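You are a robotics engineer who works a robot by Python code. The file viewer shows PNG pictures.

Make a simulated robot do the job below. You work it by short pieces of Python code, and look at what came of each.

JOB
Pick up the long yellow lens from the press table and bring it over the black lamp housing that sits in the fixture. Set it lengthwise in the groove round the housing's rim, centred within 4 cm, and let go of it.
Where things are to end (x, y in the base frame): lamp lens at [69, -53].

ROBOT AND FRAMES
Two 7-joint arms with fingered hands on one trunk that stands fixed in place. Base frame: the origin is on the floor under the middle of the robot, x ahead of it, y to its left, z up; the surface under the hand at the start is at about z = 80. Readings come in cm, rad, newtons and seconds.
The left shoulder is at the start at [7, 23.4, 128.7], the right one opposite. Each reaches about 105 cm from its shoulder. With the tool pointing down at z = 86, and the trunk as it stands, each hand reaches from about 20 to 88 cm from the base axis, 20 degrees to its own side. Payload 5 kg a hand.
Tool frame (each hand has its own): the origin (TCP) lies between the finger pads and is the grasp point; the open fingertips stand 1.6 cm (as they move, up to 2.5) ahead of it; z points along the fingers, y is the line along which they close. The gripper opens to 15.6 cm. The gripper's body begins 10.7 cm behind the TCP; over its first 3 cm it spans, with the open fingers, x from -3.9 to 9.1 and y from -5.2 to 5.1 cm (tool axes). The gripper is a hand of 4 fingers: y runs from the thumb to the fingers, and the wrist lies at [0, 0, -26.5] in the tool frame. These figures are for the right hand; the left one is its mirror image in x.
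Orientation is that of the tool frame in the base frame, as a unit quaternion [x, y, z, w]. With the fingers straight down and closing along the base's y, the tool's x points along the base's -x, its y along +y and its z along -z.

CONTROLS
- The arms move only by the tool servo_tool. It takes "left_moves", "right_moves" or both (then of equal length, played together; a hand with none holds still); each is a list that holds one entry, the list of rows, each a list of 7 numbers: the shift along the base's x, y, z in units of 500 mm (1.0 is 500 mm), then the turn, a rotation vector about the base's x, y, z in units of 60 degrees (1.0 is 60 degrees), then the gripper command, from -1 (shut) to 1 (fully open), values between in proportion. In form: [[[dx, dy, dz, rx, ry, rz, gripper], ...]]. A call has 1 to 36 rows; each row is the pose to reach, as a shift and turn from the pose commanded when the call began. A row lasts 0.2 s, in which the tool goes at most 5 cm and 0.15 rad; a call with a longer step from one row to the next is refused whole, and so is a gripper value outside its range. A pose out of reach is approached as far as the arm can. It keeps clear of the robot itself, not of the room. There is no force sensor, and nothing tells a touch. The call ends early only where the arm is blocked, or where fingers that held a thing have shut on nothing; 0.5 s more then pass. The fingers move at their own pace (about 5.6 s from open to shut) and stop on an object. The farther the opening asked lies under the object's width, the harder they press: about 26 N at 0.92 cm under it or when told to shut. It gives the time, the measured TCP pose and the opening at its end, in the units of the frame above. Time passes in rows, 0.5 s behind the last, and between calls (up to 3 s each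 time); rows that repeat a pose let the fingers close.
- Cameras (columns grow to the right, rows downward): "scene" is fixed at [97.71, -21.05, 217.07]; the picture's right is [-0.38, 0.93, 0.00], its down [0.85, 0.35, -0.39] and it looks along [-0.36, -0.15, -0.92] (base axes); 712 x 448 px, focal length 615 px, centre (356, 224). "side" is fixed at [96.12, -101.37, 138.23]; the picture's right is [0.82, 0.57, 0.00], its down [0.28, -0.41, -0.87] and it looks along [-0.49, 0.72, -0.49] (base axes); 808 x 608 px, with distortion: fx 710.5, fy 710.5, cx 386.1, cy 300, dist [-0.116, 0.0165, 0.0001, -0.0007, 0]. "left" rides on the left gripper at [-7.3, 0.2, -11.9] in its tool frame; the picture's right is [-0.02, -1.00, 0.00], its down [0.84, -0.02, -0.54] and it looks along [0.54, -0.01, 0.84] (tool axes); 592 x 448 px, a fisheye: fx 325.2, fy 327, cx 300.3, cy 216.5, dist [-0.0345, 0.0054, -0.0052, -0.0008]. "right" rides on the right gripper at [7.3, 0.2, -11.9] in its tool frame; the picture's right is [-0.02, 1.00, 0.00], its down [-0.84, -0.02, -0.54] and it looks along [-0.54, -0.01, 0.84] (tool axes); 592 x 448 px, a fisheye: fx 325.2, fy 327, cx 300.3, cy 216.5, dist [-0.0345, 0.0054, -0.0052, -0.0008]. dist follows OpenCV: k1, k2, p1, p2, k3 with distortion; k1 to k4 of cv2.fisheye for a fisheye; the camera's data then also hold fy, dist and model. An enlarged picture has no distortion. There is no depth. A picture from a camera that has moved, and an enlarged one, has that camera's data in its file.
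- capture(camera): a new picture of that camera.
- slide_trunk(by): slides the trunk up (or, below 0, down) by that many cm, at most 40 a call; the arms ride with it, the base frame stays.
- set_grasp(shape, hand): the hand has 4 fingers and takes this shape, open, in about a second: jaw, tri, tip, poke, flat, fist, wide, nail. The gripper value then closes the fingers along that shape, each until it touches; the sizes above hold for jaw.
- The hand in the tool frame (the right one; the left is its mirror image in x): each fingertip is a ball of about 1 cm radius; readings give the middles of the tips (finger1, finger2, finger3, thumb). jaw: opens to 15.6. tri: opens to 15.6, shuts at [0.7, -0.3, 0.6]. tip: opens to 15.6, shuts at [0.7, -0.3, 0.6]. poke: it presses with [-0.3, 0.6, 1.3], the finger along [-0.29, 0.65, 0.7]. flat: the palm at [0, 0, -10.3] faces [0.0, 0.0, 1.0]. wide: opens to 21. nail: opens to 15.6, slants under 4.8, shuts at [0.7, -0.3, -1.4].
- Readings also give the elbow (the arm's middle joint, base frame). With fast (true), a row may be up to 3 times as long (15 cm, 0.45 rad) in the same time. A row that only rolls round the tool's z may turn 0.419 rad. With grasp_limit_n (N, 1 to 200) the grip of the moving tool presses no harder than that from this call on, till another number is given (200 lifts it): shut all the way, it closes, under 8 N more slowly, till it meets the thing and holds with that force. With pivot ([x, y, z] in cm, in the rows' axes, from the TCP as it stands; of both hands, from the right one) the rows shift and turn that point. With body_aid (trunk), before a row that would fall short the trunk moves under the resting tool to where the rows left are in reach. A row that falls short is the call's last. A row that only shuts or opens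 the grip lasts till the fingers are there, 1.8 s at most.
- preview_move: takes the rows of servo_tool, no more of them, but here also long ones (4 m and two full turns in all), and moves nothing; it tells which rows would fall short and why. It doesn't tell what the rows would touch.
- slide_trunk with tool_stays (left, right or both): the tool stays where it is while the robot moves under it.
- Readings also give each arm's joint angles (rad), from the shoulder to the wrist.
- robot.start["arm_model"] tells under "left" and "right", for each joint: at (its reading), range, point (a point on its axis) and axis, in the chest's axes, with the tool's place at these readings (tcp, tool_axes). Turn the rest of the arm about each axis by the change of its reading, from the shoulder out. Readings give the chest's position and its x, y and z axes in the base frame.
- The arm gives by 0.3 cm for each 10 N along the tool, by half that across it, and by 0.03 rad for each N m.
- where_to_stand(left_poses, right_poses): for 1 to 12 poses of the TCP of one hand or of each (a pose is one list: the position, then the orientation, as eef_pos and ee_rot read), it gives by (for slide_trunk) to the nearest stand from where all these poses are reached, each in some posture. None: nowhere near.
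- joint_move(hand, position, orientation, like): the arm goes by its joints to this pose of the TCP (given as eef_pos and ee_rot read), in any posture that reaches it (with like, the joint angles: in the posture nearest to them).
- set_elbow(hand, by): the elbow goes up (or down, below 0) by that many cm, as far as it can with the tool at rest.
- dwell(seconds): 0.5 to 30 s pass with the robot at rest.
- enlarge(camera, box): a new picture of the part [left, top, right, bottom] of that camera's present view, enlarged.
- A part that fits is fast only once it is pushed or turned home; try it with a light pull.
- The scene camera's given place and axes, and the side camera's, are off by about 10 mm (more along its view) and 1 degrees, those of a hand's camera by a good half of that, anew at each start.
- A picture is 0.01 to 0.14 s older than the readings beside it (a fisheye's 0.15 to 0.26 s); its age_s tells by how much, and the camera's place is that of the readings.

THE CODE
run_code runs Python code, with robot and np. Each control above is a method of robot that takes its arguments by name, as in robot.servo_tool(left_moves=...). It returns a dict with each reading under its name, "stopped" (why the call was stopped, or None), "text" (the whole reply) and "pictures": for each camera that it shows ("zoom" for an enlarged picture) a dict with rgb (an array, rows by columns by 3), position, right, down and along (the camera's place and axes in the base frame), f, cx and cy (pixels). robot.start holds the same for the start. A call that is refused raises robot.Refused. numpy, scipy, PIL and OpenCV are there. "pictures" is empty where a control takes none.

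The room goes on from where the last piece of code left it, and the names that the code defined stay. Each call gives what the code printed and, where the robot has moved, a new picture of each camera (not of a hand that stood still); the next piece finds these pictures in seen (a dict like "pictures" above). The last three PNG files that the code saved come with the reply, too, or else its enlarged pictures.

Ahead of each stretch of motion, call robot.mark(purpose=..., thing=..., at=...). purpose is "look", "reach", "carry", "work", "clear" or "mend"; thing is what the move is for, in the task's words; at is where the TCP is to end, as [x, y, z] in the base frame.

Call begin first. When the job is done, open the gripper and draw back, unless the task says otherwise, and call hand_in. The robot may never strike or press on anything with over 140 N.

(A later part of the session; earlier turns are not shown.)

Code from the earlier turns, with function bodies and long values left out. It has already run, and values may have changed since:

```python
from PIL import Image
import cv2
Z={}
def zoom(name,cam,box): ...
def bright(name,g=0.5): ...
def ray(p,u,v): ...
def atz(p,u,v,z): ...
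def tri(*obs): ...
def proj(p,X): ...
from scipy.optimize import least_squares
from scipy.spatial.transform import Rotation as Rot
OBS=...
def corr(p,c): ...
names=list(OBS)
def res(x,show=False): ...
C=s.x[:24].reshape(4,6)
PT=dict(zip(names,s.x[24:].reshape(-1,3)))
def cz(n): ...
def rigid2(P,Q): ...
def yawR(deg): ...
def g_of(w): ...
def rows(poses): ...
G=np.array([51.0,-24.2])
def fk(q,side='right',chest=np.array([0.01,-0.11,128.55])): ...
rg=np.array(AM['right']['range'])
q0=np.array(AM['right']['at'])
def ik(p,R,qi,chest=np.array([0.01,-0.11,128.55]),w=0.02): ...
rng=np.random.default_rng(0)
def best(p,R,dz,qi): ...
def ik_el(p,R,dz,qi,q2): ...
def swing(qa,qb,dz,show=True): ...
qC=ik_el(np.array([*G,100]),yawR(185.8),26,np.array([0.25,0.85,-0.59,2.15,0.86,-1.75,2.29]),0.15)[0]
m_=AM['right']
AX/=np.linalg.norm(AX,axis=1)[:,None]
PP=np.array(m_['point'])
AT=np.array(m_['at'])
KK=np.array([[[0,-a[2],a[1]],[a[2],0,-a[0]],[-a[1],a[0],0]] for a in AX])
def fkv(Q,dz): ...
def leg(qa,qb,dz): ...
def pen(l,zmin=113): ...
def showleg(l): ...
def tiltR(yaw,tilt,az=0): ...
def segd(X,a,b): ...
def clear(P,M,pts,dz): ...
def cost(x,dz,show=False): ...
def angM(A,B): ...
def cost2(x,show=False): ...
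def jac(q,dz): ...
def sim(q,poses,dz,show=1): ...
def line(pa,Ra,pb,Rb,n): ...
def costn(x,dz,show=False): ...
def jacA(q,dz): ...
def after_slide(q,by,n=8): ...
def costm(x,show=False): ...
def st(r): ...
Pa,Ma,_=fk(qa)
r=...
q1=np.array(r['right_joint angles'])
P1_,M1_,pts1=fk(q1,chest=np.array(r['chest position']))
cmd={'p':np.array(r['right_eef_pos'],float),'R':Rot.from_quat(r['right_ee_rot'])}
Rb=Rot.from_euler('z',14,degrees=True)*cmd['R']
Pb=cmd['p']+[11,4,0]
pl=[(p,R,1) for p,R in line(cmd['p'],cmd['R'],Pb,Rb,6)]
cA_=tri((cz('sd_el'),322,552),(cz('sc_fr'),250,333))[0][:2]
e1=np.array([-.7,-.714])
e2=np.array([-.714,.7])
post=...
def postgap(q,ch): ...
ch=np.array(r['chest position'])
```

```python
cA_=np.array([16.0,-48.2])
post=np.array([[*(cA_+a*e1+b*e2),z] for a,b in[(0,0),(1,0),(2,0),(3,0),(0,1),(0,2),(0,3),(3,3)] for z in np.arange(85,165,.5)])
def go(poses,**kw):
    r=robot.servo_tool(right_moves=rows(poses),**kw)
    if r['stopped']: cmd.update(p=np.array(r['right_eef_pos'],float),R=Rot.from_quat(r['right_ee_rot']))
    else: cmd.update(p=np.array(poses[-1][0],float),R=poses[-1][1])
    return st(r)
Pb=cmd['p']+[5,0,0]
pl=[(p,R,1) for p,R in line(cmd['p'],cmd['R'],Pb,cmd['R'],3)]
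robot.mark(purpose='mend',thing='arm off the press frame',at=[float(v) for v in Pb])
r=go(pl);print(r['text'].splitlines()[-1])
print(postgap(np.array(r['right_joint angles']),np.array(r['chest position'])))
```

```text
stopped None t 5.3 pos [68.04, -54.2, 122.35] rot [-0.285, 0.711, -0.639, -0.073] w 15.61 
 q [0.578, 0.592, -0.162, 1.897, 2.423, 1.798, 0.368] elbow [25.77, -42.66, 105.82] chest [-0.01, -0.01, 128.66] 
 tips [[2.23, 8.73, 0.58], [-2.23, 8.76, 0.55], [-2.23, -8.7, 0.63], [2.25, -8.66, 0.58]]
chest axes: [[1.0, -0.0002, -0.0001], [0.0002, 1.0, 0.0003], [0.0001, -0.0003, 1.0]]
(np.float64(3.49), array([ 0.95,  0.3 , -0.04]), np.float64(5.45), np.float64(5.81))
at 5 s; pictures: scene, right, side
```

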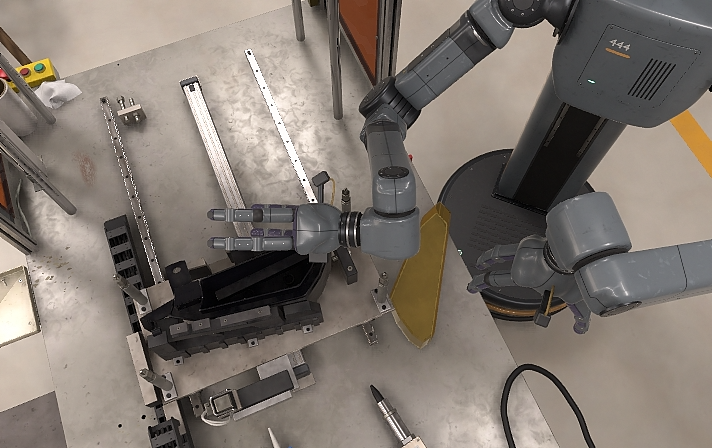

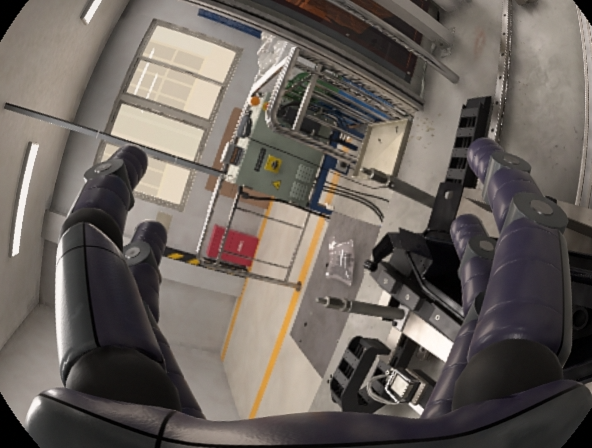

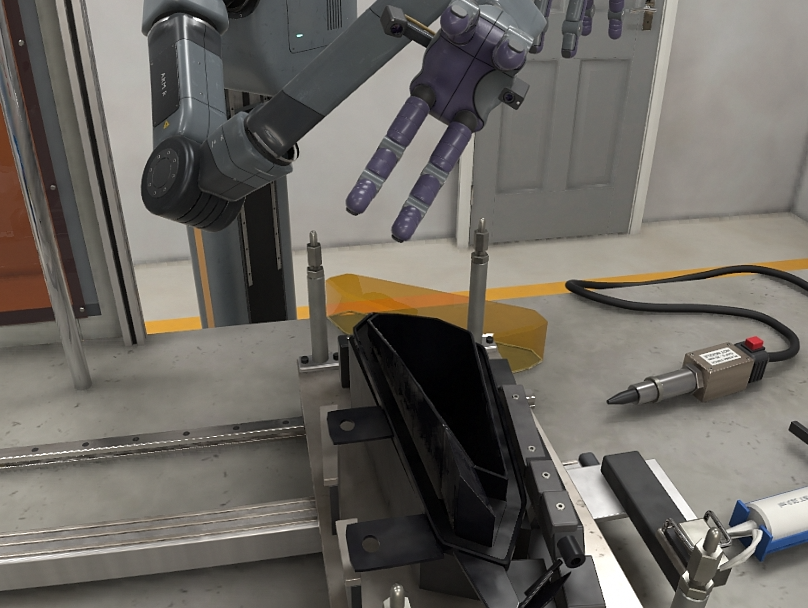

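```python
from scipy.interpolate import CubicSpline
qn=np.array(r['right_joint angles']);Lp=np.array(r['left_eef_pos'],float)
qs=ik_el(cmd['p'],cmd['R'],26,qn,0.2)[0];print(qs)
qg=ik_el(np.array([*G,95]),yawR(185.8),26,qC,0.15)[0];print(qg)
way=np.array([qs,[-0.15,0.17,0,1.75,1.1,0.7,0.9],[-0.35,0.15,-0.05,2.0,0.35,-0.3,1.4],qg])
cs=CubicSpline([0,.33,.62,1],way,bc_type='natural');Q=cs(np.linspace(0,1,27));P,M,pts=fkv(Q,26)
for i in range(0,27,2): print(Q[i],P[i],M[i][:,2],pts[i,3])
print(clear(P,M,pts,26).min(0),max(angM(M[i],M[i+1]) for i in range(26)))
flip=[(P[i],Rot.from_matrix(M[i]),1) for i in range(1,27)]
_=sim(qs,flip,26,4)
import re
def probe(poses,dz=26,x=32,z=92,pre=True):
    ps=([(cmd['p']-[0,0,dz],cmd['R'],1)] if pre else [])+[(np.array(p)-[0,0,dz],R,g) for p,R,g in poses];ps+=[ps[-1]]*2
    L=[[0,0,0,0,0,0,1]]*(len(ps)-2)+[[*map(float,(np.array(t)-Lp)/50),0,0,0,1] for t in([x,8,z],[x,-40,z])]
    return robot.preview_move(right_moves=rows(ps),left_moves=[L])['text']
for n in(0,8,14,20,26): print(n,probe(flip[:n]))
```

```text
[0.23 0.2  0.01 1.68 2.02 1.39 0.68]
[-0.06  0.15 -0.23  1.78  0.13 -1.69  1.73]
[0.23 0.2  0.01 1.68 2.02 1.39 0.68] [ 68.23 -54.2  122.33] [ 0.26 -0.95 -0.17] [ 18.17 -30.48 121.84]
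[0.14 0.19 0.01 1.67 1.81 1.25 0.71] [ 67.07 -55.17 122.35] [ 0.32 -0.95  0.03] [ 15.1  -30.23 120.89]
[0.05 0.19 0.01 1.68 1.6  1.11 0.74] [ 66.58 -54.46 122.62] [ 0.43 -0.88  0.21] [ 11.99 -29.98 120.25]
[-0.04  0.18  0.01  1.7   1.39  0.95  0.79] [ 66.88 -51.89 122.94] [ 0.57 -0.75  0.34] [  8.9  -29.73 119.89]
[-0.13  0.17  0.    1.73  1.16  0.76  0.87] [ 67.75 -47.41 123.04] [ 0.72 -0.56  0.4 ] [  5.91 -29.48 119.81]
[-0.21  0.17 -0.    1.8   0.94  0.54  0.98] [ 68.62 -41.36 122.62] [ 0.87 -0.32  0.38] [  3.08 -29.23 119.97]
[-0.28  0.16 -0.01  1.88  0.72  0.28  1.12] [ 68.85 -34.97 120.99] [ 0.96 -0.09  0.25] [  0.66 -28.98 120.29]
[-0.33  0.15 -0.03  1.95  0.52  0.    1.26] [ 68.15 -29.79 117.81] [1.   0.08 0.05] [ -1.08 -28.76 120.62]
[-0.35  0.15 -0.05  2.    0.36 -0.28  1.39] [ 66.67 -26.58 113.35] [ 0.96  0.17 -0.21] [ -1.84 -28.56 120.78]
[-0.34  0.15 -0.08  2.01  0.25 -0.57  1.5 ] [ 64.63 -24.94 108.12] [ 0.87  0.19 -0.46] [ -1.41 -28.4  120.65]
[-0.29  0.15 -0.11  1.98  0.18 -0.85  1.58] [ 61.98 -24.12 102.94] [ 0.72  0.17 -0.68] [  0.05 -28.26 120.3 ]
[-0.23  0.15 -0.15  1.93  0.15 -1.13  1.64] [ 58.72 -23.71  98.62] [ 0.51  0.13 -0.85] [  2.31 -28.15 119.9 ]
[-0.15  0.15 -0.19  1.86  0.13 -1.41  1.68] [ 54.98 -23.68  95.8 ] [ 0.26  0.08 -0.96] [  5.13 -28.06 119.63]
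[-0.06  0.15 -0.23  1.78  0.13 -1.69  1.73] [ 51.  -24.2  95. ] [-0.  0. -1.] [  8.22 -27.97 119.59]
[-0.53  5.42  9.39  9.65  7.6  19.34  8.55 15.34 25.78 27.49] 0.1440279825910781
   0 [ 67.58 -54.88 122.3 ] [ 0.19  0.24 -0.02  1.67  1.96  1.36  0.71] el [ 16.68 -31.83 121.68]
   4 [ 66.64 -53.41 122.79] [ 0.03  0.43 -0.18  1.68  1.71  1.24  0.77] el [ 11.14 -37.47 122.44]
   8 [ 68.23 -44.53 122.93] [-0.1   0.65 -0.34  1.79  1.56  1.03  0.78] el [  7.19 -43.72 125.67]
   12 [ 68.61 -32.16 119.58] [-0.19  0.87 -0.39  1.98  1.75  0.64  0.61] el [  5.57 -49.4  130.68]
   16 [ 65.72 -25.62 110.78] [ 0.07  1.14 -0.63  2.02  2.75  0.48 -0.05] el [ 10.77 -54.56 138.33]
   20 [ 67.9  -21.9  109.73] [ 1.51  1.06 -2.17  1.97  2.86  0.65 -0.07] el [ 26.3  -52.84 151.54]
   24 [ 42.87   7.9  108.61] [ 2.16 -0.04 -2.57  2.14  2.86  0.13  1.73] el [ 37.67 -20.21 171.68]
   25 [ 41.42   6.36 107.25] [ 2.14 -0.05 -2.57  2.08  2.86 -0.06  1.81] el [ 37.96 -19.92 171.09]
   clear [ 2.91  5.42 11.79 11.78 -7.2  -5.49 16.96 10.61  9.97 13.7 ]
0 left hand would fall short: row 3 (row 3: the arm would meet the other arm; short by 16.8 cm and 0.0 rad; no clear posture reaches the last pose from here; with body_aid the robot looks for a place from which the rows are in reach)
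left fingertips at the last pose, as now bent (base frame): [[34.2, -31.2, 91.3], [29.8, -31.2, 91.3], [29.8, -48.8, 91.3], [34.2, -48.8, 91.3]]
right fingertips at the last pose, as now bent (base frame): [[62.0, -55.4, 89.8], [65.7, -54.0, 87.8], [74.3, -54.3, 102.9], [70.7, -55.7, 104.9]]
8 left hand would fall short: row 11 (row 11: the arm would meet the other arm; short by 18.2 cm and 0.0 rad; no clear posture reaches the last pose from here; with body_aid the robot looks for a place from which the rows are in reach)
left fingertips at the last pose, as now bent (base frame): [[34.2, -31.2, 91.3], [29.8, -31.2, 91.3], [29.8, -48.8, 91.3], [34.2, -48.8, 91.3]]
right fingertips at the last pose, as now bent (base frame): [[63.2, -55.2, 95.6], [65.7, -54.6, 92.0], [72.7, -40.4, 99.2], [70.3, -41.0, 102.8]]
14 left hand would fall short: row 17 (row 17: the arm would meet the other arm; short by 19.6 cm and 0.0 rad; no clear posture reaches the last pose from here; with body_aid the robot looks for a place from which the rows are in reach)
left fingertips at the last pose, as now bent (base frame): [[34.2, -31.2, 91.3], [29.8, -31.2, 91.3], [29.8, -48.8, 91.3], [34.2, -48.8, 91.3]]
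right fingertips at the last pose, as now bent (base frame): [[69.2, -38.7, 93.4], [69.3, -38.3, 89.1], [67.9, -21.0, 90.5], [67.7, -21.4, 94.9]]
20 left hand would fall short: row 23 (row 23: the arm would meet the other arm; short by 13.7 cm and 0.0 rad; no clear posture reaches the last pose from here; with body_aid the robot looks for a place from which the rows are in reach)
right hand would fall short: row 20, 21, 22, 23 (row 20: joint 3, 5 at its end (1 is at the shoulder); short by 1.0 cm and 0.052 rad; another posture of the arm reaches the last pose; with body_aid the robot looks for a place from which the rows are in reach)
left fingertips at the last pose, as now bent (base frame): [[34.2, -31.2, 91.3], [29.8, -31.2, 91.3], [29.8, -48.8, 91.3], [34.2, -48.8, 91.3]]
right fingertips at the last pose, as now bent (base frame): [[65.0, -32.6, 77.6], [62.0, -32.8, 74.4], [59.4, -15.6, 75.7], [62.4, -15.4, 79.0]]
26 left hand would fall short: row 29 (row 29: the arm would meet the other arm; short by 10.8 cm and 0.0 rad; no clear posture reaches the last pose from here; with body_aid the robot looks for a place from which the rows are in reach)
right hand would fall short: row 20, 21, 22, 23, 24, 25, 26, 27, 28, 29 (row 20: joint 3, 5 at its end (1 is at the shoulder); short by 1.0 cm and 0.052 rad; another posture of the arm reaches the last pose; with body_aid the robot looks for a place from which the rows are in reach)
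left fingertips at the last pose, as now bent (base frame): [[34.2, -31.2, 91.3], [29.8, -31.2, 91.3], [29.8, -48.8, 91.3], [34.2, -48.8, 91.3]]
right fingertips at the last pose, as now bent (base frame): [[53.8, -32.7, 68.6], [49.4, -33.2, 68.6], [47.8, -15.8, 68.5], [52.2, -15.4, 68.5]]
at 5 s; pictures: scene, side
```

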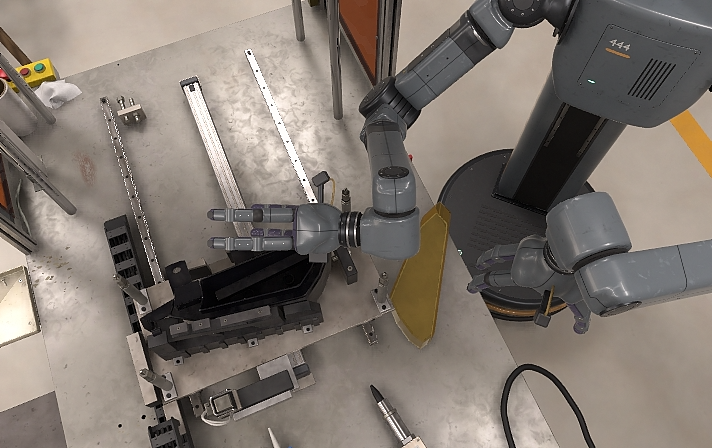

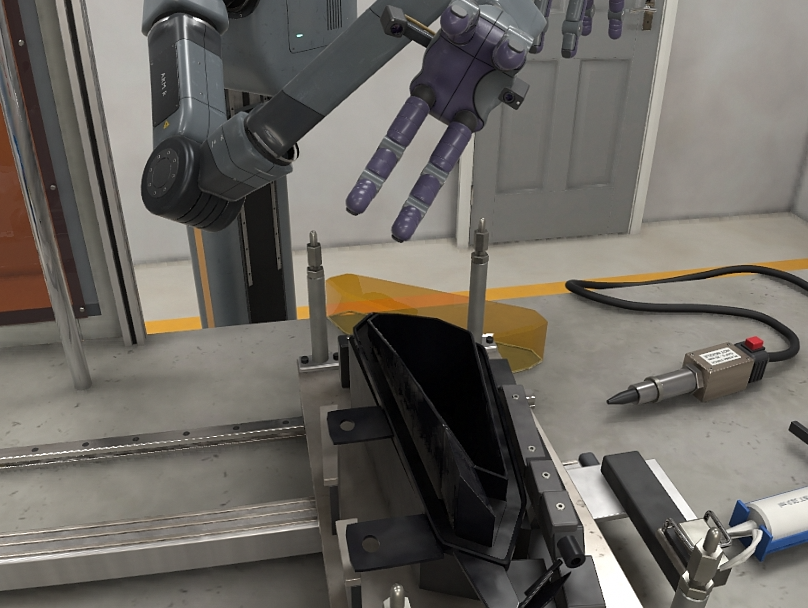

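```python
import time
TA=np.array(m_['tool_axes']).T;TC=np.array(m_['tcp'])
def fkj(Q,dz):
    n=len(Q);R=np.tile(np.eye(3),(n,1,1));t=np.zeros((n,3));pts=[];ax=[];ch=np.array([0.01,-0.05,128.6+dz])
    for i in range(7):
        pts.append(R@PP[i]+t+ch);ax.append(R@AX[i]);a=(Q[:,i]-AT[i])[:,None,None]
        Ri=np.eye(3)+np.sin(a)*KK[i]+(1-np.cos(a))*(KK[i]@KK[i]);t=np.einsum('nij,nj->ni',R,PP[i]-Ri@PP[i])+t;R=R@Ri
    P=R@TC+t+ch;pts=np.stack(pts,1);ax=np.stack(ax,1)
    J=np.concatenate([np.cross(ax,(P[:,None]-pts)/100),ax],2).transpose(0,2,1)
    return P,R@TA,pts,J
def simb(q,PT_,MT_,dz,its=3):
    n,T=PT_.shape[:2];Q=np.tile(q,(n,1)) if np.ndim(q)==1 else q.copy();oq=[];op=[];oe=[]
    for k in range(T):
        for it in range(its):
            P,M,pts,J=fkj(Q,dz);D=MT_[:,k]@M.transpose(0,2,1)
            e=np.concatenate([(PT_[:,k]-P)/100,.5*np.stack([D[:,2,1]-D[:,1,2],D[:,0,2]-D[:,2,0],D[:,1,0]-D[:,0,1]],1)],1)
            dq=(J.transpose(0,2,1)@np.linalg.solve(J@J.transpose(0,2,1)+1e-4*np.eye(6),e[...,None]))[...,0]
            Q=Q+dq*np.minimum(1,.3/(np.abs(dq).max(1,keepdims=True)+1e-9))
        oq.append(Q);op.append(pts);oe.append(np.linalg.norm(e,axis=1))
    return np.stack(oq,1),np.stack(op,1),np.stack(oe,1)
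Rref=tiltR(180,85)
def mkpath(X,pa,Ra,pb,Rb,T=30):
    n=len(X);W=X.reshape(n,-1,6)*[20,20,20,1,1,1];K=W.shape[1]
    a=np.r_[pa,(Ra*Rref.inv()).as_rotvec()];b=np.r_[pb,(Rb*Rref.inv()).as_rotvec()]
    W=np.concatenate([np.tile(a,(n,1,1)),W,np.tile(b,(n,1,1))],1)
    S=CubicSpline(np.linspace(0,1,K+2),W,axis=1,bc_type='natural')(np.linspace(0,1,T+1))
    return S[...,:3],(Rot.from_rotvec(S[...,3:].reshape(-1,3))*Rref).as_matrix().reshape(n,T+1,3,3)
needf=np.array([4.5,5,5,5,7,8,4,6,6,6])
def costf(X,q,pa,Ra,pb,Rb,show=False):
    P,M=mkpath(X,pa,Ra,pb,Rb);n,T=P.shape[:2];Q,pts,e=simb(q,P,M,26)
    cl=clear(P.reshape(-1,3),M.reshape(-1,3,3),pts.reshape(-1,7,3),26).reshape(n,T,-1)
    dl=np.linalg.norm(np.diff(P,axis=1),axis=2);an=np.arccos(np.clip(((M[:,1:]*M[:,:-1]).sum((2,3))-1)/2,-1,1));dq=np.linalg.norm(np.diff(Q,axis=1),axis=2)
    mg=np.minimum(Q-rg[:,0],rg[:,1]-Q);rms=lambda v:np.sqrt((v**2).sum(1)*(T-1))
    c=rms(dl)+12*rms(an)+5*rms(dq)+(np.maximum(0,needf-cl)**2).sum((1,2))+300*(np.maximum(0,.3-mg)**2).sum((1,2))+1500*(np.maximum(0,.12-Q[...,1])**2).sum(1)+50*e.sum(1)+30*np.maximum(0,Q[:,-1,5]+1)+600*np.maximum(0,Q[:,-1,1]-.2)**2
    if show:
        for i in range(0,T,2): print(i,P[0,i],M[0,i][:,2],Q[0,i],pts[0,i,3])
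        print('L',dl[0].sum(),'ang',an[0].sum(),an[0].max(),'clear',cl[0].min(0),'cost',c[0])
    return c
def cma(f,x0,s0,iters=120,lam=96,tmax=50):
    n=len(x0);m=x0.copy();Cv=np.eye(n)*s0**2;mu=lam//4;w=np.log(mu+.5)-np.log(np.arange(1,mu+1));w/=w.sum();bx,bf=m,1e18;t0=time.time()
    for it in range(iters):
        X=m+rng.normal(size=(lam,n))@np.linalg.cholesky(Cv+1e-12*np.eye(n)).T;F=f(X);o=np.argsort(F)[:mu]
        if F[o[0]]<bf:bx,bf=X[o[0]].copy(),F[o[0]]
        Y=X[o]-m;m=m+w@Y;Cv=.85*Cv+.15*(Y.T*w)@Y
        if time.time()-t0>tmax:break
    print('iters',it,bf);return bx
qs=after_slide(ik_el(cmd['p'],cmd['R'],0,qn,0.15)[0],26);print(qs)
x0=np.concatenate([np.r_[flip[i][0]/20,(Rot.from_euler('y',-15,degrees=True)*flip[i][1]*Rref.inv()).as_rotvec()] for i in(5,10,15,20)])
args=(qs,cmd['p'],cmd['R'],np.array([*G,94]),yawR(185.8))
xb=cma(lambda X:costf(X,*args),x0,.2);costf(xb[None],*args,show=True)
```

```text
[0.23 0.13 0.07 1.68 1.96 1.33 0.66]
iters 119 114.36668105026554
0 [ 68.23 -54.2  122.33] [ 0.26 -0.95 -0.17] [0.23 0.13 0.07 1.68 1.96 1.33 0.66] [ 18.19 -28.13 121.49]
2 [ 66.78 -51.62 120.99] [ 0.45 -0.87 -0.22] [0.05 0.15 0.1  1.88 2.15 1.19 0.6 ] [ 12.08 -28.9  120.13]
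4 [ 65.41 -48.93 119.61] [ 0.61 -0.75 -0.25] [-0.11  0.19  0.13  2.02  2.34  1.04  0.58] [  6.45 -30.48 120.05]
6 [ 64.18 -46.02 118.14] [ 0.74 -0.63 -0.23] [-0.26  0.26  0.14  2.09  2.46  0.87  0.6 ] [  1.54 -32.72 121.02]
8 [ 63.15 -42.84 116.55] [ 0.85 -0.5  -0.18] [-0.38  0.31  0.12  2.12  2.43  0.69  0.66] [ -2.24 -34.55 122.43]
10 [ 62.25 -39.62 114.92] [ 0.92 -0.37 -0.1 ] [-0.46  0.33  0.1   2.11  2.27  0.5   0.74] [ -4.82 -34.92 123.42]
12 [ 61.39 -36.66 113.32] [ 0.97 -0.24 -0.04] [-0.51  0.29  0.08  2.09  2.03  0.32  0.82] [ -6.56 -33.69 123.7 ]
14 [ 60.47 -34.18 111.79] [ 0.99 -0.11 -0.02] [-0.54  0.23  0.09  2.07  1.75  0.14  0.91] [ -7.79 -31.69 123.66]
16 [ 59.44 -32.2  110.19] [ 1.    0.02 -0.06] [-0.57  0.26  0.07  2.07  1.52  0.05  1.01] [ -8.56 -32.45 124.26]
18 [ 58.22 -30.67 108.3 ] [ 0.98  0.13 -0.14] [-0.58  0.14  0.13  2.08  1.3  -0.19  1.03] [ -9.24 -28.82 123.75]
20 [ 56.79 -29.5  106.01] [ 0.93  0.24 -0.28] [-0.58  0.13  0.15  2.09  1.08 -0.38  1.14] [ -9.33 -28.35 123.72]
22 [ 55.29 -28.54 103.47] [ 0.84  0.31 -0.45] [-0.56  0.14  0.14  2.1   0.88 -0.6   1.26] [ -8.68 -28.64 123.43]
24 [ 53.91 -27.6  100.9 ] [ 0.7   0.33 -0.64] [-0.51  0.16  0.1   2.1   0.66 -0.83  1.41] [ -6.93 -29.2  122.71]
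26 [ 52.78 -26.55  98.49] [ 0.51  0.27 -0.82] [-0.41  0.18  0.01  2.07  0.43 -1.1   1.56] [ -3.6  -29.89 121.59]
28 [ 51.84 -25.4   96.21] [ 0.27  0.15 -0.95] [-0.25  0.21 -0.12  1.96  0.27 -1.39  1.69] [  1.67 -30.46 120.45]
30 [ 51.  -24.2  94. ] [-0. -0. -1.] [-0.05  0.21 -0.27  1.77  0.19 -1.66  1.77] [  8.35 -29.8  119.94]
L 46.825349329337975 ang 3.321956223923256 0.15807337458079287 clear [ 3.74  5.25  6.88  7.66  6.93 17.65  7.73 15.31 25.68 27.34] cost 114.36668105026554
at 5 s; pictures: none, as the robot has not moved
```

```python
el=ik_el(cmd['p'],cmd['R'],0,qn,0.15)[3];by=float(el[2]-fk(qn)[2][3][2]);print(el,by)
r=st(robot.set_elbow(hand='right',by=by))
if r['stopped'] is None and r['right_elbow'][1]>-34:
    robot.mark(purpose='reach',thing='long yellow lens',at=[51.0,-24.2,84.5])
    q=np.array(r['right_joint angles']);print('pred',after_slide(q,9))
    r=st(robot.slide_trunk(by=9,tool_stays='right'))
    if r['stopped'] is None and r['right_joint angles'][1]<q[1]+0.04:
        r=st(robot.slide_trunk(by=17,tool_stays='right'))
print(r['text'])
```

```text
[ 27.05 -29.02 100.07] -5.595745935354827
stopped None t 6.7 pos [67.99, -54.19, 122.37] rot [-0.286, 0.71, -0.64, -0.072] w 15.61 
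 q [0.515, 0.227, 0.063, 1.934, 2.124, 1.559, 0.173] elbow [26.49, -31.57, 100.43] chest [0.09, 0.07, 128.72] 
 tips [[2.23, 8.73, 0.58], [-2.23, 8.76, 0.55], [-2.23, -8.7, 0.63], [2.25, -8.66, 0.58]]
pred [0.37 0.22 0.06 1.9  2.1  1.5  0.34]
stopped None t 8.6 pos [67.89, -54.3, 122.23] rot [-0.286, 0.709, -0.64, -0.072] w 15.61 
 q [0.372, 0.211, 0.061, 1.897, 2.096, 1.491, 0.337] elbow [22.65, -30.65, 106.78] chest [0.05, -0.01, 137.64] 
 tips [[2.23, 8.73, 0.58], [-2.23, 8.76, 0.55], [-2.23, -8.7, 0.63], [2.25, -8.66, 0.58]]
stopped None t 11.6 pos [67.89, -54.32, 122.28] rot [-0.286, 0.709, -0.641, -0.072] w 15.61 
 q [0.225, 0.188, 0.028, 1.686, 2.016, 1.372, 0.684] elbow [17.82, -29.94, 121.89] chest [0.04, -0.06, 154.71] 
 tips [[2.23, 8.73, 0.58], [-2.23, 8.76, 0.55], [-2.23, -8.7, 0.63], [2.25, -8.66, 0.58]]
time_s: 11.6
left_eef_pos: [61.52, -5.58, 148.94]
left_ee_rot: [0.0, 1.0, 0.001, 0.0]
left_width: 15.58
left_shape: jaw
left_fingertips: [[-2.26, 8.73, 0.58], [2.16, 8.81, 0.6], [2.19, -8.81, 0.62], [-2.23, -8.78, 0.65]]
left_joint angles: [1.847, 0.269, -1.485, 1.176, -1.381, 1.817, -0.628]
left_elbow: [40.2, 29.92, 164.22]
right_eef_pos: [67.89, -54.32, 122.28]
right_ee_rot: [-0.286, 0.709, -0.641, -0.072]
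right_width: 15.61
right_shape: jaw
right_fingertips: [[2.23, 8.73, 0.58], [-2.23, 8.76, 0.55], [-2.23, -8.7, 0.63], [2.25, -8.66, 0.58]]
right_joint angles: [0.225, 0.188, 0.028, 1.686, 2.016, 1.372, 0.684]
right_elbow: [17.82, -29.94, 121.89]
trunk travel left (down, up): [-93.3, 0.7]
chest position: [0.04, -0.06, 154.71]
chest axes: [[1.0, 0.0, -0.0001], [0.0, 1.0, 0.0], [0.0001, 0.0, 1.0]]
at 12 s; pictures: scene, left, side
```

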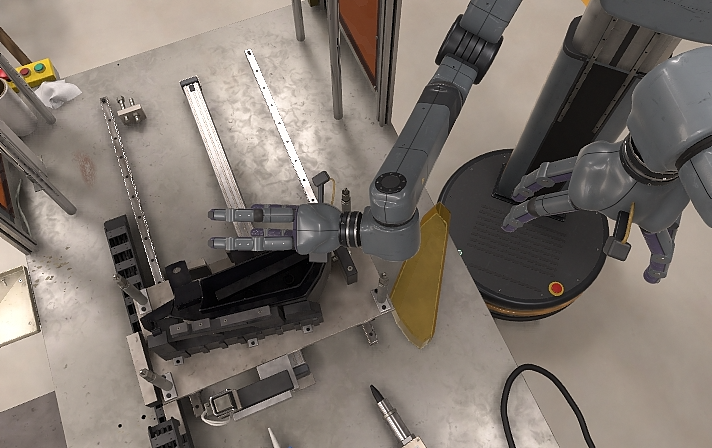

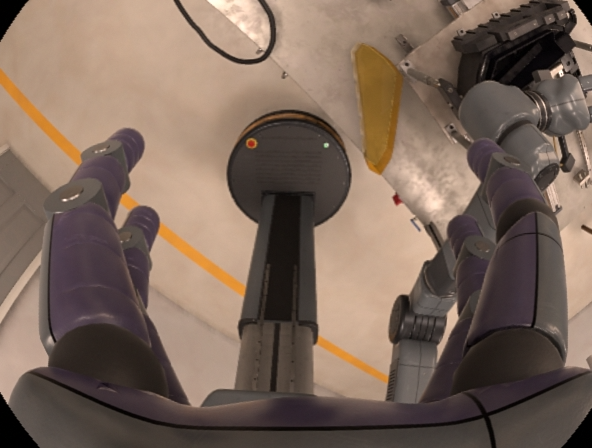

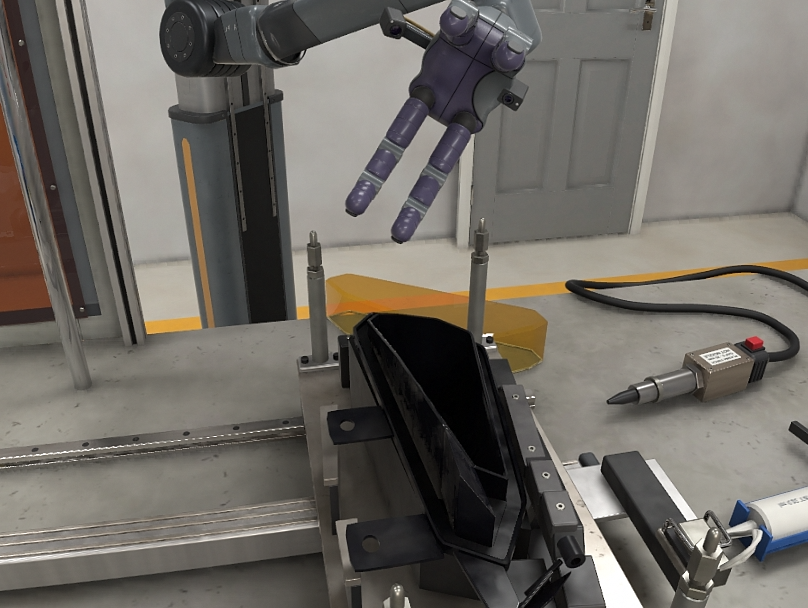

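```python
qs=np.array(r['right_joint angles']);cmd={'p':np.array(r['right_eef_pos'],float),'R':Rot.from_quat(r['right_ee_rot'])}
qv=[ik_el(cmd['p'],cmd['R'],26.1,qs,qs[1]+d)[0] for d in(0,-.06,.06,0)]
dv=[np.eye(3),Rot.from_rotvec([0,.025,0]).as_matrix(),Rot.from_rotvec([0,.025,0]).as_matrix(),Rot.from_rotvec([0,-.025,0]).as_matrix()]
needf=np.array([5,5,5,5,6.5,8,4,6,6,6])
def costr(X,show=False):
    P,M=mkpath(X,cmd['p'],cmd['R'],np.array([*G,94]),yawR(185.8));n0=len(X);K=len(qv)
    P=np.concatenate([P]*K);M=np.concatenate([d@M for d in dv]);Q0=np.repeat(np.array(qv),n0,0)
    n,T=P.shape[:2];Q,pts,e=simb(Q0,P,M,26.1,2)
    cl=clear(P.reshape(-1,3),M.reshape(-1,3,3),pts.reshape(-1,7,3),26).reshape(n,T,-1)
    dl=np.linalg.norm(np.diff(P,axis=1),axis=2);an=np.arccos(np.clip(((M[:,1:]*M[:,:-1]).sum((2,3))-1)/2,-1,1));dq=np.linalg.norm(np.diff(Q,axis=1),axis=2)
    mg=np.minimum(Q-rg[:,0],rg[:,1]-Q);rms=lambda v:np.sqrt((v**2).sum(1)*(T-1))
    c=rms(dl)+12*rms(an)+5*rms(dq)+(np.maximum(0,needf-cl)**2).sum((1,2))+300*(np.maximum(0,.3-mg)**2).sum((1,2))+800*(np.maximum(0,.12-Q[...,1])**2).sum(1)+20*e.sum(1)+30*np.maximum(0,Q[:,-1,5]+1)+600*np.maximum(0,Q[:,-1,1]-.17)**2
    if show:
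        for i in range(0,T,2): print(i,P[0,i],M[0,i][:,2],Q[0,i],pts[0,i,3],Q[:,i,1])
        print('L',dl[0].sum(),'ang',an[0].sum(),an[0].max(),'clear',cl.min((0,1)),'cost',c)
    return c.reshape(K,n0).mean(0)
xr=cma(costr,xb,.07,iters=110,lam=64,tmax=70);costr(xr[None],True)
P,M=mkpath(xr[None],cmd['p'],cmd['R'],np.array([*G,94]),yawR(185.8),32)
flip=[(P[0,i],Rot.from_matrix(M[0,i]),g_of(12.2)) for i in range(1,33)]
print(robot.preview_move(right_moves=rows(flip+[([*G,84.5],yawR(185.8),.5)]))['text'])
```

```text
iters 109 134.2940268891606
0 [ 67.89 -54.32 122.28] [ 0.26 -0.95 -0.17] [0.22 0.19 0.03 1.69 2.02 1.37 0.68] [ 17.79 -30.07 121.79] [0.19 0.13 0.25 0.19]
2 [ 66.87 -51.09 120.3 ] [ 0.42 -0.87 -0.26] [0.08 0.18 0.06 1.86 2.19 1.26 0.7 ] [ 12.84 -29.83 120.51] [0.18 0.11 0.24 0.18]
4 [ 65.85 -47.99 118.36] [ 0.57 -0.76 -0.3 ] [-0.07  0.19  0.09  1.98  2.34  1.12  0.75] [  7.93 -30.29 120.12] [0.19 0.11 0.26 0.19]
6 [ 64.83 -45.12 116.5 ] [ 0.71 -0.65 -0.27] [-0.21  0.23  0.1   2.05  2.42  0.93  0.83] [  2.99 -31.75 120.66] [0.23 0.15 0.3  0.24]
8 [ 63.81 -42.56 114.74] [ 0.83 -0.53 -0.17] [-0.34  0.28  0.08  2.06  2.33  0.7   0.97] [ -1.33 -33.43 121.92] [0.28 0.2  0.35 0.28]
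10 [ 62.77 -40.16 113.09] [ 0.92 -0.39 -0.04] [-0.43  0.25  0.06  2.03  1.99  0.47  1.18] [ -4.19 -32.87 122.61] [0.25 0.17 0.34 0.25]
12 [ 61.69 -37.69 111.54] [ 0.96 -0.26  0.05] [-0.46  0.25 -0.    1.97  1.46  0.39  1.53] [ -5.44 -31.99 122.82] [0.25 0.11 0.33 0.29]
14 [ 60.54 -35.06 110.07] [ 0.98 -0.17  0.08] [-0.49  0.34 -0.1   1.93  1.26  0.45  1.55] [ -5.68 -35.04 123.91] [0.34 0.24 0.4  0.38]
16 [ 59.21 -32.51 108.56] [ 0.99 -0.09  0.04] [-0.52  0.35 -0.12  1.95  1.2   0.41  1.39] [ -6.76 -35.15 124.41] [0.35 0.25 0.41 0.38]
18 [ 57.6  -30.37 106.88] [ 1.   -0.   -0.04] [-0.58  0.33 -0.1   1.99  1.17  0.27  1.2 ] [ -8.52 -34.62 125.07] [0.33 0.22 0.39 0.37]
20 [ 55.68 -28.88 104.93] [ 0.98  0.13 -0.16] [-0.64  0.31 -0.03  2.04  1.15  0.05  1.08] [-10.31 -34.51 126.04] [0.31 0.24 0.21 0.39]
22 [ 53.75 -27.86 102.79] [ 0.91  0.26 -0.34] [-0.65  0.23  0.07  2.08  1.02 -0.3   1.06] [-11.44 -31.06 125.61] [0.23 0.24 0.11 0.3 ]
24 [ 52.23 -27.02 100.57] [ 0.77  0.33 -0.54] [-0.61  0.18  0.09  2.11  0.76 -0.62  1.21] [-10.27 -29.53 124.55] [0.18 0.23 0.11 0.21]
26 [ 51.38 -26.13  98.36] [ 0.58  0.28 -0.76] [-0.5   0.16  0.03  2.1   0.46 -0.96  1.42] [ -6.95 -28.91 122.77] [0.16 0.22 0.11 0.18]
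28 [ 51.06 -25.18  96.17] [ 0.32  0.16 -0.94] [-0.31  0.17 -0.1   2.    0.24 -1.32  1.61] [ -0.64 -29.19 120.75] [0.17 0.24 0.13 0.18]
30 [ 51.  -24.2  94. ] [-0.  0. -1.] [-0.06  0.16 -0.24  1.76  0.14 -1.66  1.73] [  8.12 -28.4  119.8 ] [0.16 0.21 0.12 0.16]
L 46.73000600708524 ang 3.733565982664115 0.1828416419132485 clear [ 3.56  4.74  5.25  5.55  5.6  17.2   7.7  14.8  25.1  26.75] cost [131.65 136.14 136.41 132.99]
every row is in reach
right fingertips at the last pose, as now bent (base frame): [[54.1, -32.6, 84.1], [49.7, -33.0, 84.1], [48.1, -15.7, 84.0], [52.4, -15.3, 84.1]]
at 12 s; pictures: scene, side
```

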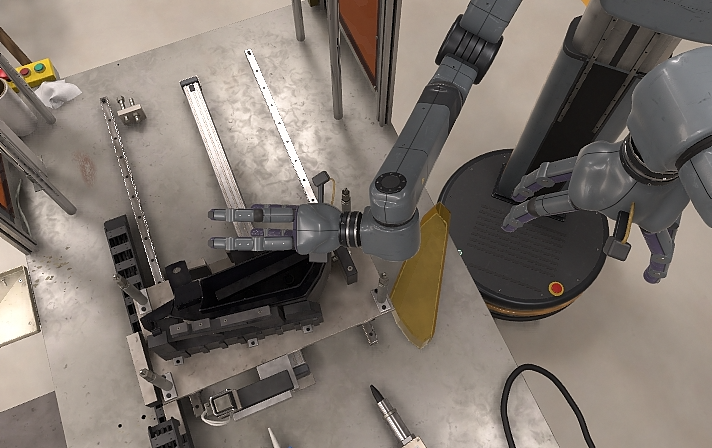

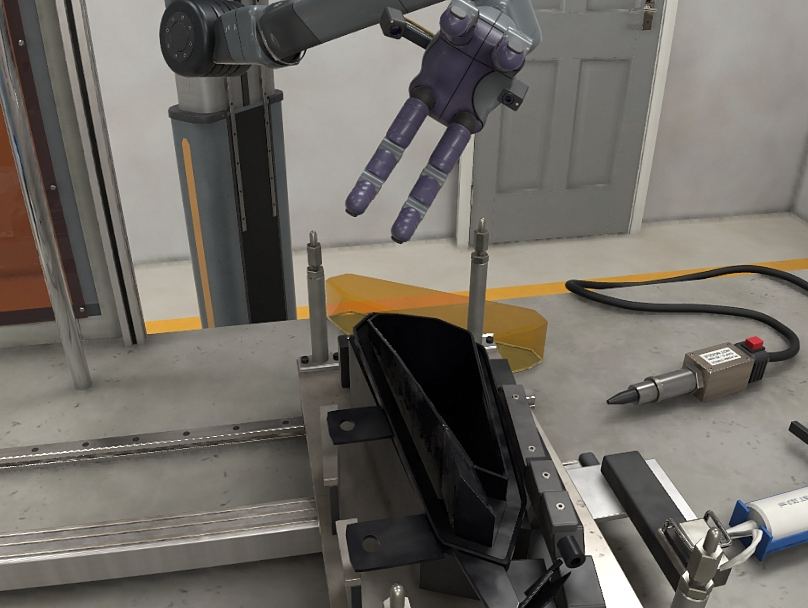

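```python
P,M=mkpath(xr[None],cmd['p'],cmd['R'],np.array([*G,94]),yawR(185.8),600);P=P[0];M=M[0]
sarc=np.r_[0,np.cumsum([(Rot.from_matrix(M[i+1]@M[i].T)).magnitude() for i in range(600)])]
idx=np.searchsorted(sarc,np.linspace(0,sarc[-1],29)[1:]).clip(0,600)
flip=[(P[i],Rot.from_matrix(M[i]),g_of(12.2)) for i in idx]
HS=np.array([[sx*2.2,sy*7.2,z,1.5] for sx in(1,-1) for sy in(1,-1) for z in(1.2,-1.5,-4)]+[[sx*2.2,sy*5.5,-7,2] for sx in(1,-1) for sy in(1,-1)]+[[0,0,-13,5.8],[7.3,0,-12.5,2.8],[-5,0,-12.5,2.5],[0,0,-20,5.5],[0,0,-26.5,7.5]])
pred=sim(qs,flip,26.1,2)
pv=robot.preview_move(right_moves=rows(flip))['text'];print(pv)
if pv.startswith('every'):
    for a,b in((0,10),(10,18)):
        r=go(flip[a:b]);q=np.array(r['right_joint angles']);print('pred',pred[b-1],flip[b-1][0])
        if r['stopped'] or q[1]>pred[b-1][1]+0.07 or abs(q[4]-pred[b-1][4])>0.3: print('differs');break
    else:
        o=sim(q,flip[18:],26.1,2)
        if o[:,1].max()<0.42 and o[-1,5]<-1.4 and robot.preview_move(right_moves=rows(flip[18:]))['text'].startswith('every'):
            r=go(flip[18:])
```

```text
0 [ 67.25 -52.3  121.04] [0.13 0.18 0.05 1.8  2.12 1.3  0.69] el [ 14.7  -29.92 120.84]
   2 [ 65.95 -48.29 118.55] [-0.05  0.19  0.09  1.97  2.33  1.13  0.74] el [  8.45 -30.26 120.07]
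   4 [ 64.5  -44.26 115.91] [-0.26  0.25  0.09  2.06  2.41  0.86  0.87] el [  1.56 -32.38 120.96]
   6 [ 63.25 -41.23 113.82] [-0.39  0.28  0.07  2.05  2.18  0.57  1.08] el [ -2.95 -33.24 122.25]
   8 [ 62.02 -38.45 112.  ] [-0.46  0.25  0.02  2.    1.62  0.39  1.43] el [ -5.08 -32.07 122.64]
   10 [ 60.72 -35.46 110.29] [-0.48  0.36 -0.11  1.94  1.32  0.47  1.55] el [ -5.41 -35.64 123.95]
   12 [ 59.24 -32.57 108.6 ] [-0.52  0.38 -0.14  1.95  1.24  0.43  1.37] el [ -6.53 -36.   124.58]
   14 [ 57.41 -30.19 106.69] [-0.58  0.36 -0.1   2.    1.23  0.28  1.14] el [ -8.54 -35.36 125.3 ]
   16 [ 55.23 -28.62 104.46] [-0.65  0.29  0.01  2.06  1.21 -0.04  0.98] el [-10.69 -33.4  125.79]
   18 [ 53.28 -27.62 102.18] [-0.64  0.19  0.09  2.09  0.96 -0.41  1.07] el [-11.07 -30.26 125.12]
   20 [ 51.95 -26.81 100.01] [-0.59  0.16  0.08  2.11  0.69 -0.71  1.25] el [ -9.45 -29.36 124.  ]
   22 [ 51.31 -26.02  98.08] [-0.48  0.15  0.02  2.09  0.43 -1.01  1.43] el [ -6.05 -28.91 122.33]
   24 [ 51.07 -25.28  96.39] [-0.33  0.16 -0.08  2.01  0.25 -1.29  1.58] el [ -1.14 -28.94 120.77]
   26 [ 51.01 -24.55  94.76] [-0.15  0.16 -0.19  1.86  0.16 -1.56  1.69] el [  5.05 -28.5  119.79]
   27 [ 51.  -24.2  94. ] [-0.06  0.15 -0.23  1.76  0.13 -1.67  1.73] el [  8.18 -27.98 119.69]
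   clear [ 3.11  5.06  6.6   6.66  6.52 17.85  6.14 15.07 25.4  27.02]
every row is in reach
right fingertips at the last pose, as now bent (base frame): [[54.1, -32.6, 93.6], [49.7, -33.0, 93.6], [48.1, -15.7, 93.5], [52.4, -15.3, 93.6]]
stopped None t 14.2 pos [61.52, -37.1, 111.3] rot [0.529, -0.432, 0.658, -0.319] w 11.87 
 q [-0.468, 0.305, -0.044, 1.96, 1.414, 0.424, 1.552] elbow [-5.15, -33.68, 123.3] chest [0.05, -0.09, 154.72] 
 tips [[2.2, 6.99, 0.61], [-2.1, 7.01, 0.6], [-2.21, -6.99, 0.57], [2.11, -6.94, 0.59]]
pred [-0.47  0.32 -0.06  1.96  1.41  0.44  1.56] [ 61.39 -36.98 111.13]
stopped None t 16.3 pos [54.35, -28.17, 103.45] rot [0.802, -0.046, 0.57, -0.175] w 11.87 
 q [-0.651, 0.215, 0.066, 2.08, 1.08, -0.243, 1.018] elbow [-11.24, -31.16, 125.42] chest [0.03, -0.06, 154.66] 
 tips [[2.2, 6.99, 0.61], [-2.1, 7.01, 0.6], [-2.21, -6.99, 0.57], [2.11, -6.94, 0.59]]
pred [-0.65  0.22  0.06  2.08  1.1  -0.24  1.  ] [ 54.21 -28.09 103.34]
   0 [ 53.28 -27.62 102.18] [-0.64  0.19  0.09  2.09  0.96 -0.4   1.08] el [-11.07 -30.47 125.17]
   2 [ 51.95 -26.81 100.01] [-0.59  0.17  0.08  2.11  0.69 -0.71  1.25] el [ -9.46 -29.55 124.05]
   4 [ 51.31 -26.02  98.08] [-0.48  0.16  0.01  2.09  0.43 -1.01  1.44] el [ -6.07 -29.09 122.37]
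   6 [ 51.07 -25.28  96.39] [-0.33  0.17 -0.09  2.01  0.26 -1.29  1.59] el [ -1.14 -29.12 120.8 ]
   8 [ 51.01 -24.55  94.76] [-0.15  0.17 -0.19  1.86  0.16 -1.56  1.69] el [  5.06 -28.66 119.81]
   9 [ 51.  -24.2  94. ] [-0.06  0.16 -0.24  1.76  0.14 -1.67  1.73] el [  8.2  -28.13 119.71]
   clear [ 3.61  6.05  9.01 10.87  6.87 17.8   6.14 20.6  30.05 29.32]
stopped None t 18.9 pos [51.07, -24.18, 94.19] rot [0.999, 0.049, 0.0, 0.003] w 11.87 
 q [-0.054, 0.147, -0.234, 1.758, 0.122, -1.672, 1.728] elbow [8.42, -27.74, 119.73] chest [0.04, -0.05, 154.67] 
 tips [[2.2, 6.99, 0.61], [-2.1, 7.01, 0.6], [-2.21, -6.99, 0.57], [2.11, -6.94, 0.59]]
at 19 s; pictures: scene, right, side
```

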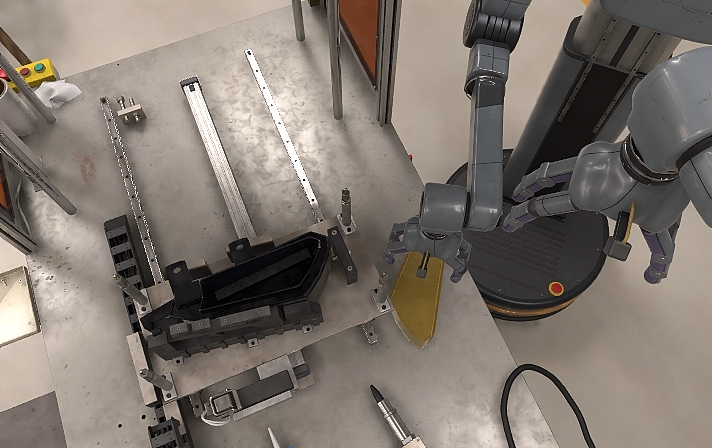

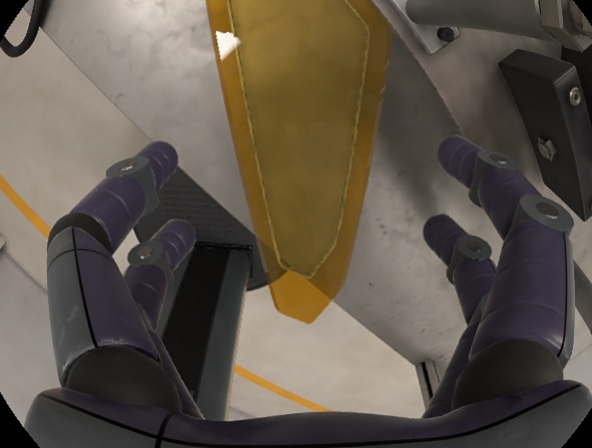

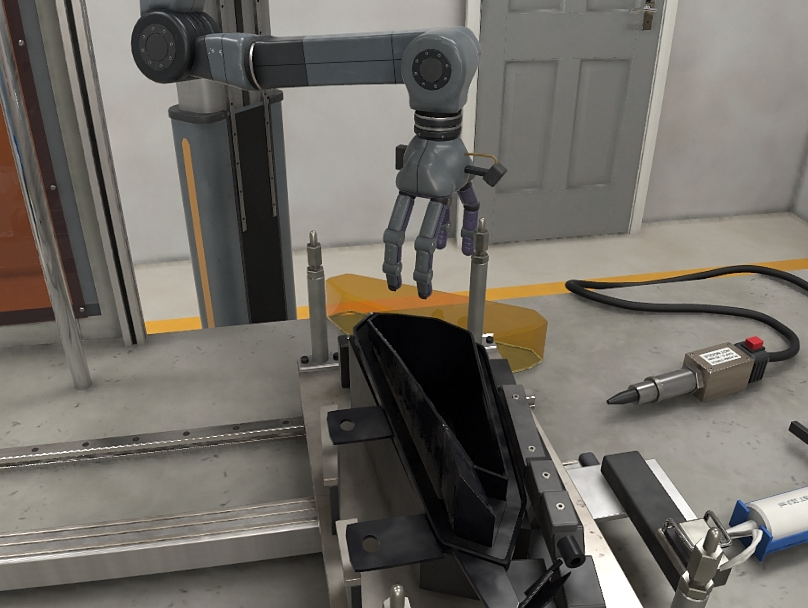

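```python
zoom('r_a1','right',[230,190,390,350]);zoom('r_a2','right',[320,0,480,130]);zoom('r_a3','right',[480,20,592,200]);bright('r_a3',.6)
```

```text
r_a1 (592, 592, 3) {'position': array([ 58.34, -23.37, 105.86]), 'right': array([ 0.07, -1.  ,  0.01]), 'down': array([-0.84, -0.06,  0.55]), 'along': array([-0.54, -0.05, -0.84]), 'f': 1099.6, 'cx': 258.3, 'cy': 94.9, 'age_s': 0.217}
r_a2 (592, 592, 3) {'position': array([ 58.34, -23.37, 105.86]), 'right': array([ 0.07, -1.  ,  0.01]), 'down': array([-0.84, -0.06,  0.55]), 'along': array([-0.54, -0.05, -0.84]), 'f': 819.4, 'cx': -51.1, 'cy': 792.4, 'age_s': 0.217}
r_a3 (592, 592, 3) {'position': array([ 58.34, -23.37, 105.86]), 'right': array([ 0.07, -1.  ,  0.01]), 'down': array([-0.84, -0.06,  0.55]), 'along': array([-0.54, -0.05, -0.84]), 'f': 283.6, 'cx': -16.4, 'cy': 608.0, 'age_s': 0.217}
at 19 s; pictures: r_a1.png, r_a2.png, r_a3.png
```

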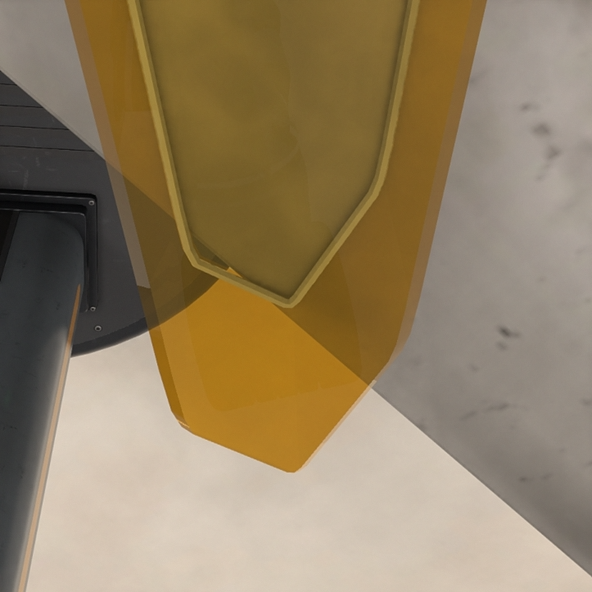

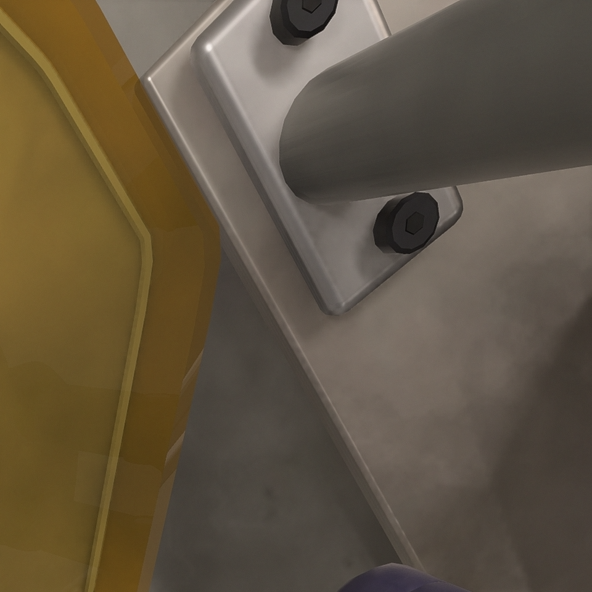

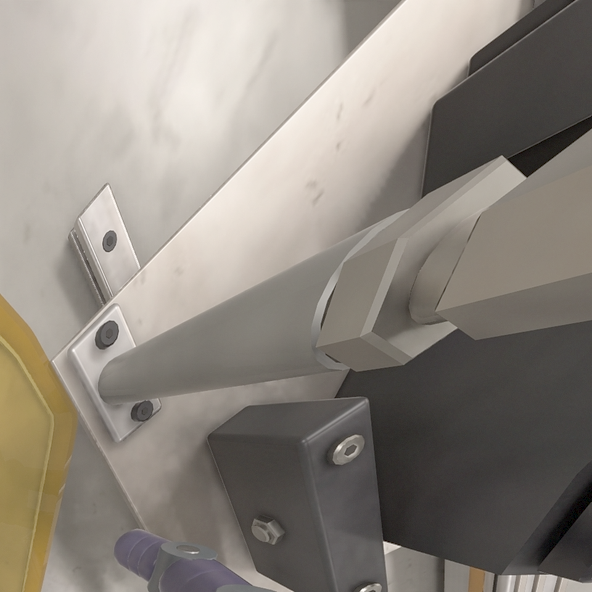

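```python
def corr(p,c):
    q=dict(p);B=np.stack([p['right'],p['down'],p['along']],1);B2=B@Rot.from_rotvec(c[3:]).as_matrix()
    q['position']=np.array(p['position'])+B@c[:3];q['right'],q['down'],q['along']=B2.T
    return q
OBS['L6'].append(('r_a1',291,303));OBS['L7'].append(('r_a1',194,263));OBS['L5'].append(('r_a1',379,187))
OBS['B1'].append(('r_a3',109,333));OBS['RH'].append(('r_a3',110,241));OBS['cB'].append(('r_a3',349,450))
OBS['L4']=[('r_a2',147,240),('l_lens',258,251)]
OBS['U6']=[('sc_l1',382,65),('r_lens',274,124),('l_lens',184,549),('r_a1',294,473)]
OBS['U7']=[('sc_l1',445,122),('r_lens',312,160),('l_lens',155,537),('sd_lens',116,176),('r_a1',178,426)]
OBS['PC']=[('sc_l2',242,191),('l_lens',275,234),('r_a2',145,79)]
def fit():
    global names,C,PT
    names=list(OBS);X0=np.array([tri(*[(Z[n],u,v) for n,u,v in OBS[k]])[0] for k in names])
    s=least_squares(res,np.r_[np.zeros(24),X0.ravel()],loss='soft_l1',f_scale=2)
    res(s.x,True);C=s.x[:24].reshape(4,6);print(C[:,:3],np.degrees(C[:,3:]));PT=dict(zip(names,s.x[24:].reshape(-1,3)))
fit()
def over(n,pts=(),polys=(),g=1):
    im=(((Z[n]['rgb']/255.)**g)*255).astype(np.uint8).copy();p=cz(n)
    for X in pts:
        u=proj(p,X)[0];cv2.circle(im,tuple(np.round(u*16).astype(int).tolist()),48,(255,0,0),1,cv2.LINE_AA,4)
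    for X,col in polys:
        cv2.polylines(im,[np.round(proj(p,X)*16).astype(np.int32)],True,col,1,cv2.LINE_AA,4)
    Image.fromarray(im).save(n+'.png')
tips=Rot.from_quat(r['right_ee_rot']).apply(r['right_fingertips'])+r['right_eef_pos']
zoom('sd_t','side',[370,210,503,310]);over('sd_t',tips)
zoom('sc_t','scene',[370,225,490,300]);over('sc_t',tips)
zoom('r_t','right',[120,110,500,290]);over('r_t',tips)
```

```text
cA [ 52.43 -44.56  92.54] [0.1, 0.1]
cB [ 58.78 -38.19  92.59] [0.1, 0.1, 0.2]
S1 [ 75.67 -50.53  97.69] [0.3, 0.2, 0.4, 0.9]
S2 [ 79.81 -56.14  97.71] [0.6, 0.5, 0.7, 0.3]
S3 [ 82.51 -59.81  99.08] [0.5, 0.3, 0.7]
S4 [ 84.94 -63.09  99.98] [0.7, 0.4, 1.8]
T1 [ 64.37 -60.89  96.36] [0.8, 0.5, 0.2]
T2 [ 73.89 -70.68  96.33] [0.8, 0.4, 0.4]
P1 [ 61.05 -29.99 103.98] [0.9, 0.7, 1.3]
B1 [ 62.63 -28.74  87.63] [0.8, 0.2, 1.5, 0.6]
B2 [ 48.64 -42.73  87.71] [1.5, 1.0]
RH [ 67.76 -29.59  81.28] [0.2, 0.5, 0.1]
H0 [ 55.84 -48.34  96.88] [1.8, 1.9, 4.1]
H1 [ 55.58 -44.77  96.96] [1.0, 0.6, 0.5]
H6 [ 83.06 -67.11  96.91] [0.3, 0.6]
I0 [ 57.31 -47.72  98.04] [0.3, 0.1, 0.2]
I1 [ 57.15 -45.77  97.87] [0.4, 1.3, 1.1]
I4 [ 68.17 -45.32  99.19] [2.1, 1.7, 1.6]
I5 [ 79.98 -61.38  98.71] [1.2, 0.6]
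L6 [ 33.52 -25.92  79.5 ] [0.6, 0.4, 1.8, 1.4, 1.6]
L7 [ 35.1  -22.74  79.5 ] [1.0, 1.0, 1.1, 1.4]
L5 [ 38.59 -28.2   79.56] [2.1, 1.7, 1.1, 1.4]
L1 [ 66.26 -18.28  79.52] [0.8, 0.7, 1.1]
L0 [ 63.93 -16.76  79.51] [0.2, 0.5, 1.0]
L4 [ 59.47 -28.36  79.52] [0.2, 0.6]
U6 [ 33.45 -25.91  86.1 ] [1.9, 1.2, 1.2, 0.4]
U7 [ 35.09 -22.66  86.1 ] [3.0, 3.4, 2.0, 2.7, 1.6]
PC [ 61.7  -26.54  86.01] [0.6, 0.8, 0.1]
[[ 0.34  0.67 -0.13]
 [ 0.29 -0.18  2.74]
 [-0.22 -0.18 -0.21]
 [-0.09  0.13 -0.  ]] [[ 0.56 -0.09  0.01]
 [-0.19  0.12  0.33]
 [ 0.17 -0.45 -0.07]
 [ 0.08 -0.68 -0.3 ]]
sd_t (609, 808, 3) {'position': array([  96.12, -101.37,  138.23]), 'right': array([0.82, 0.57, 0.  ]), 'down': array([ 0.28, -0.41, -0.87]), 'along': array([-0.49,  0.72, -0.49]), 'f': 4296.4, 'cx': 97.3, 'cy': 547.7, 'age_s': 0.028}
sc_t (448, 712, 3) {'position': array([ 97.71, -21.05, 217.07]), 'right': array([-0.38,  0.93,  0.  ]), 'down': array([ 0.85,  0.35, -0.39]), 'along': array([-0.36, -0.15, -0.92]), 'f': 3651.6, 'cx': -83.1, 'cy': -4.4, 'age_s': 0.03}
r_t (592, 592, 3) {'position': array([ 58.34, -23.37, 105.86]), 'right': array([ 0.07, -1.  ,  0.01]), 'down': array([-0.84, -0.06,  0.55]), 'along': array([-0.54, -0.05, -0.84]), 'f': 418.9, 'cx': 275.7, 'cy': 323.3, 'age_s': 0.217}
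at 19 s; pictures: sd_t.png, sc_t.png, r_t.png
```

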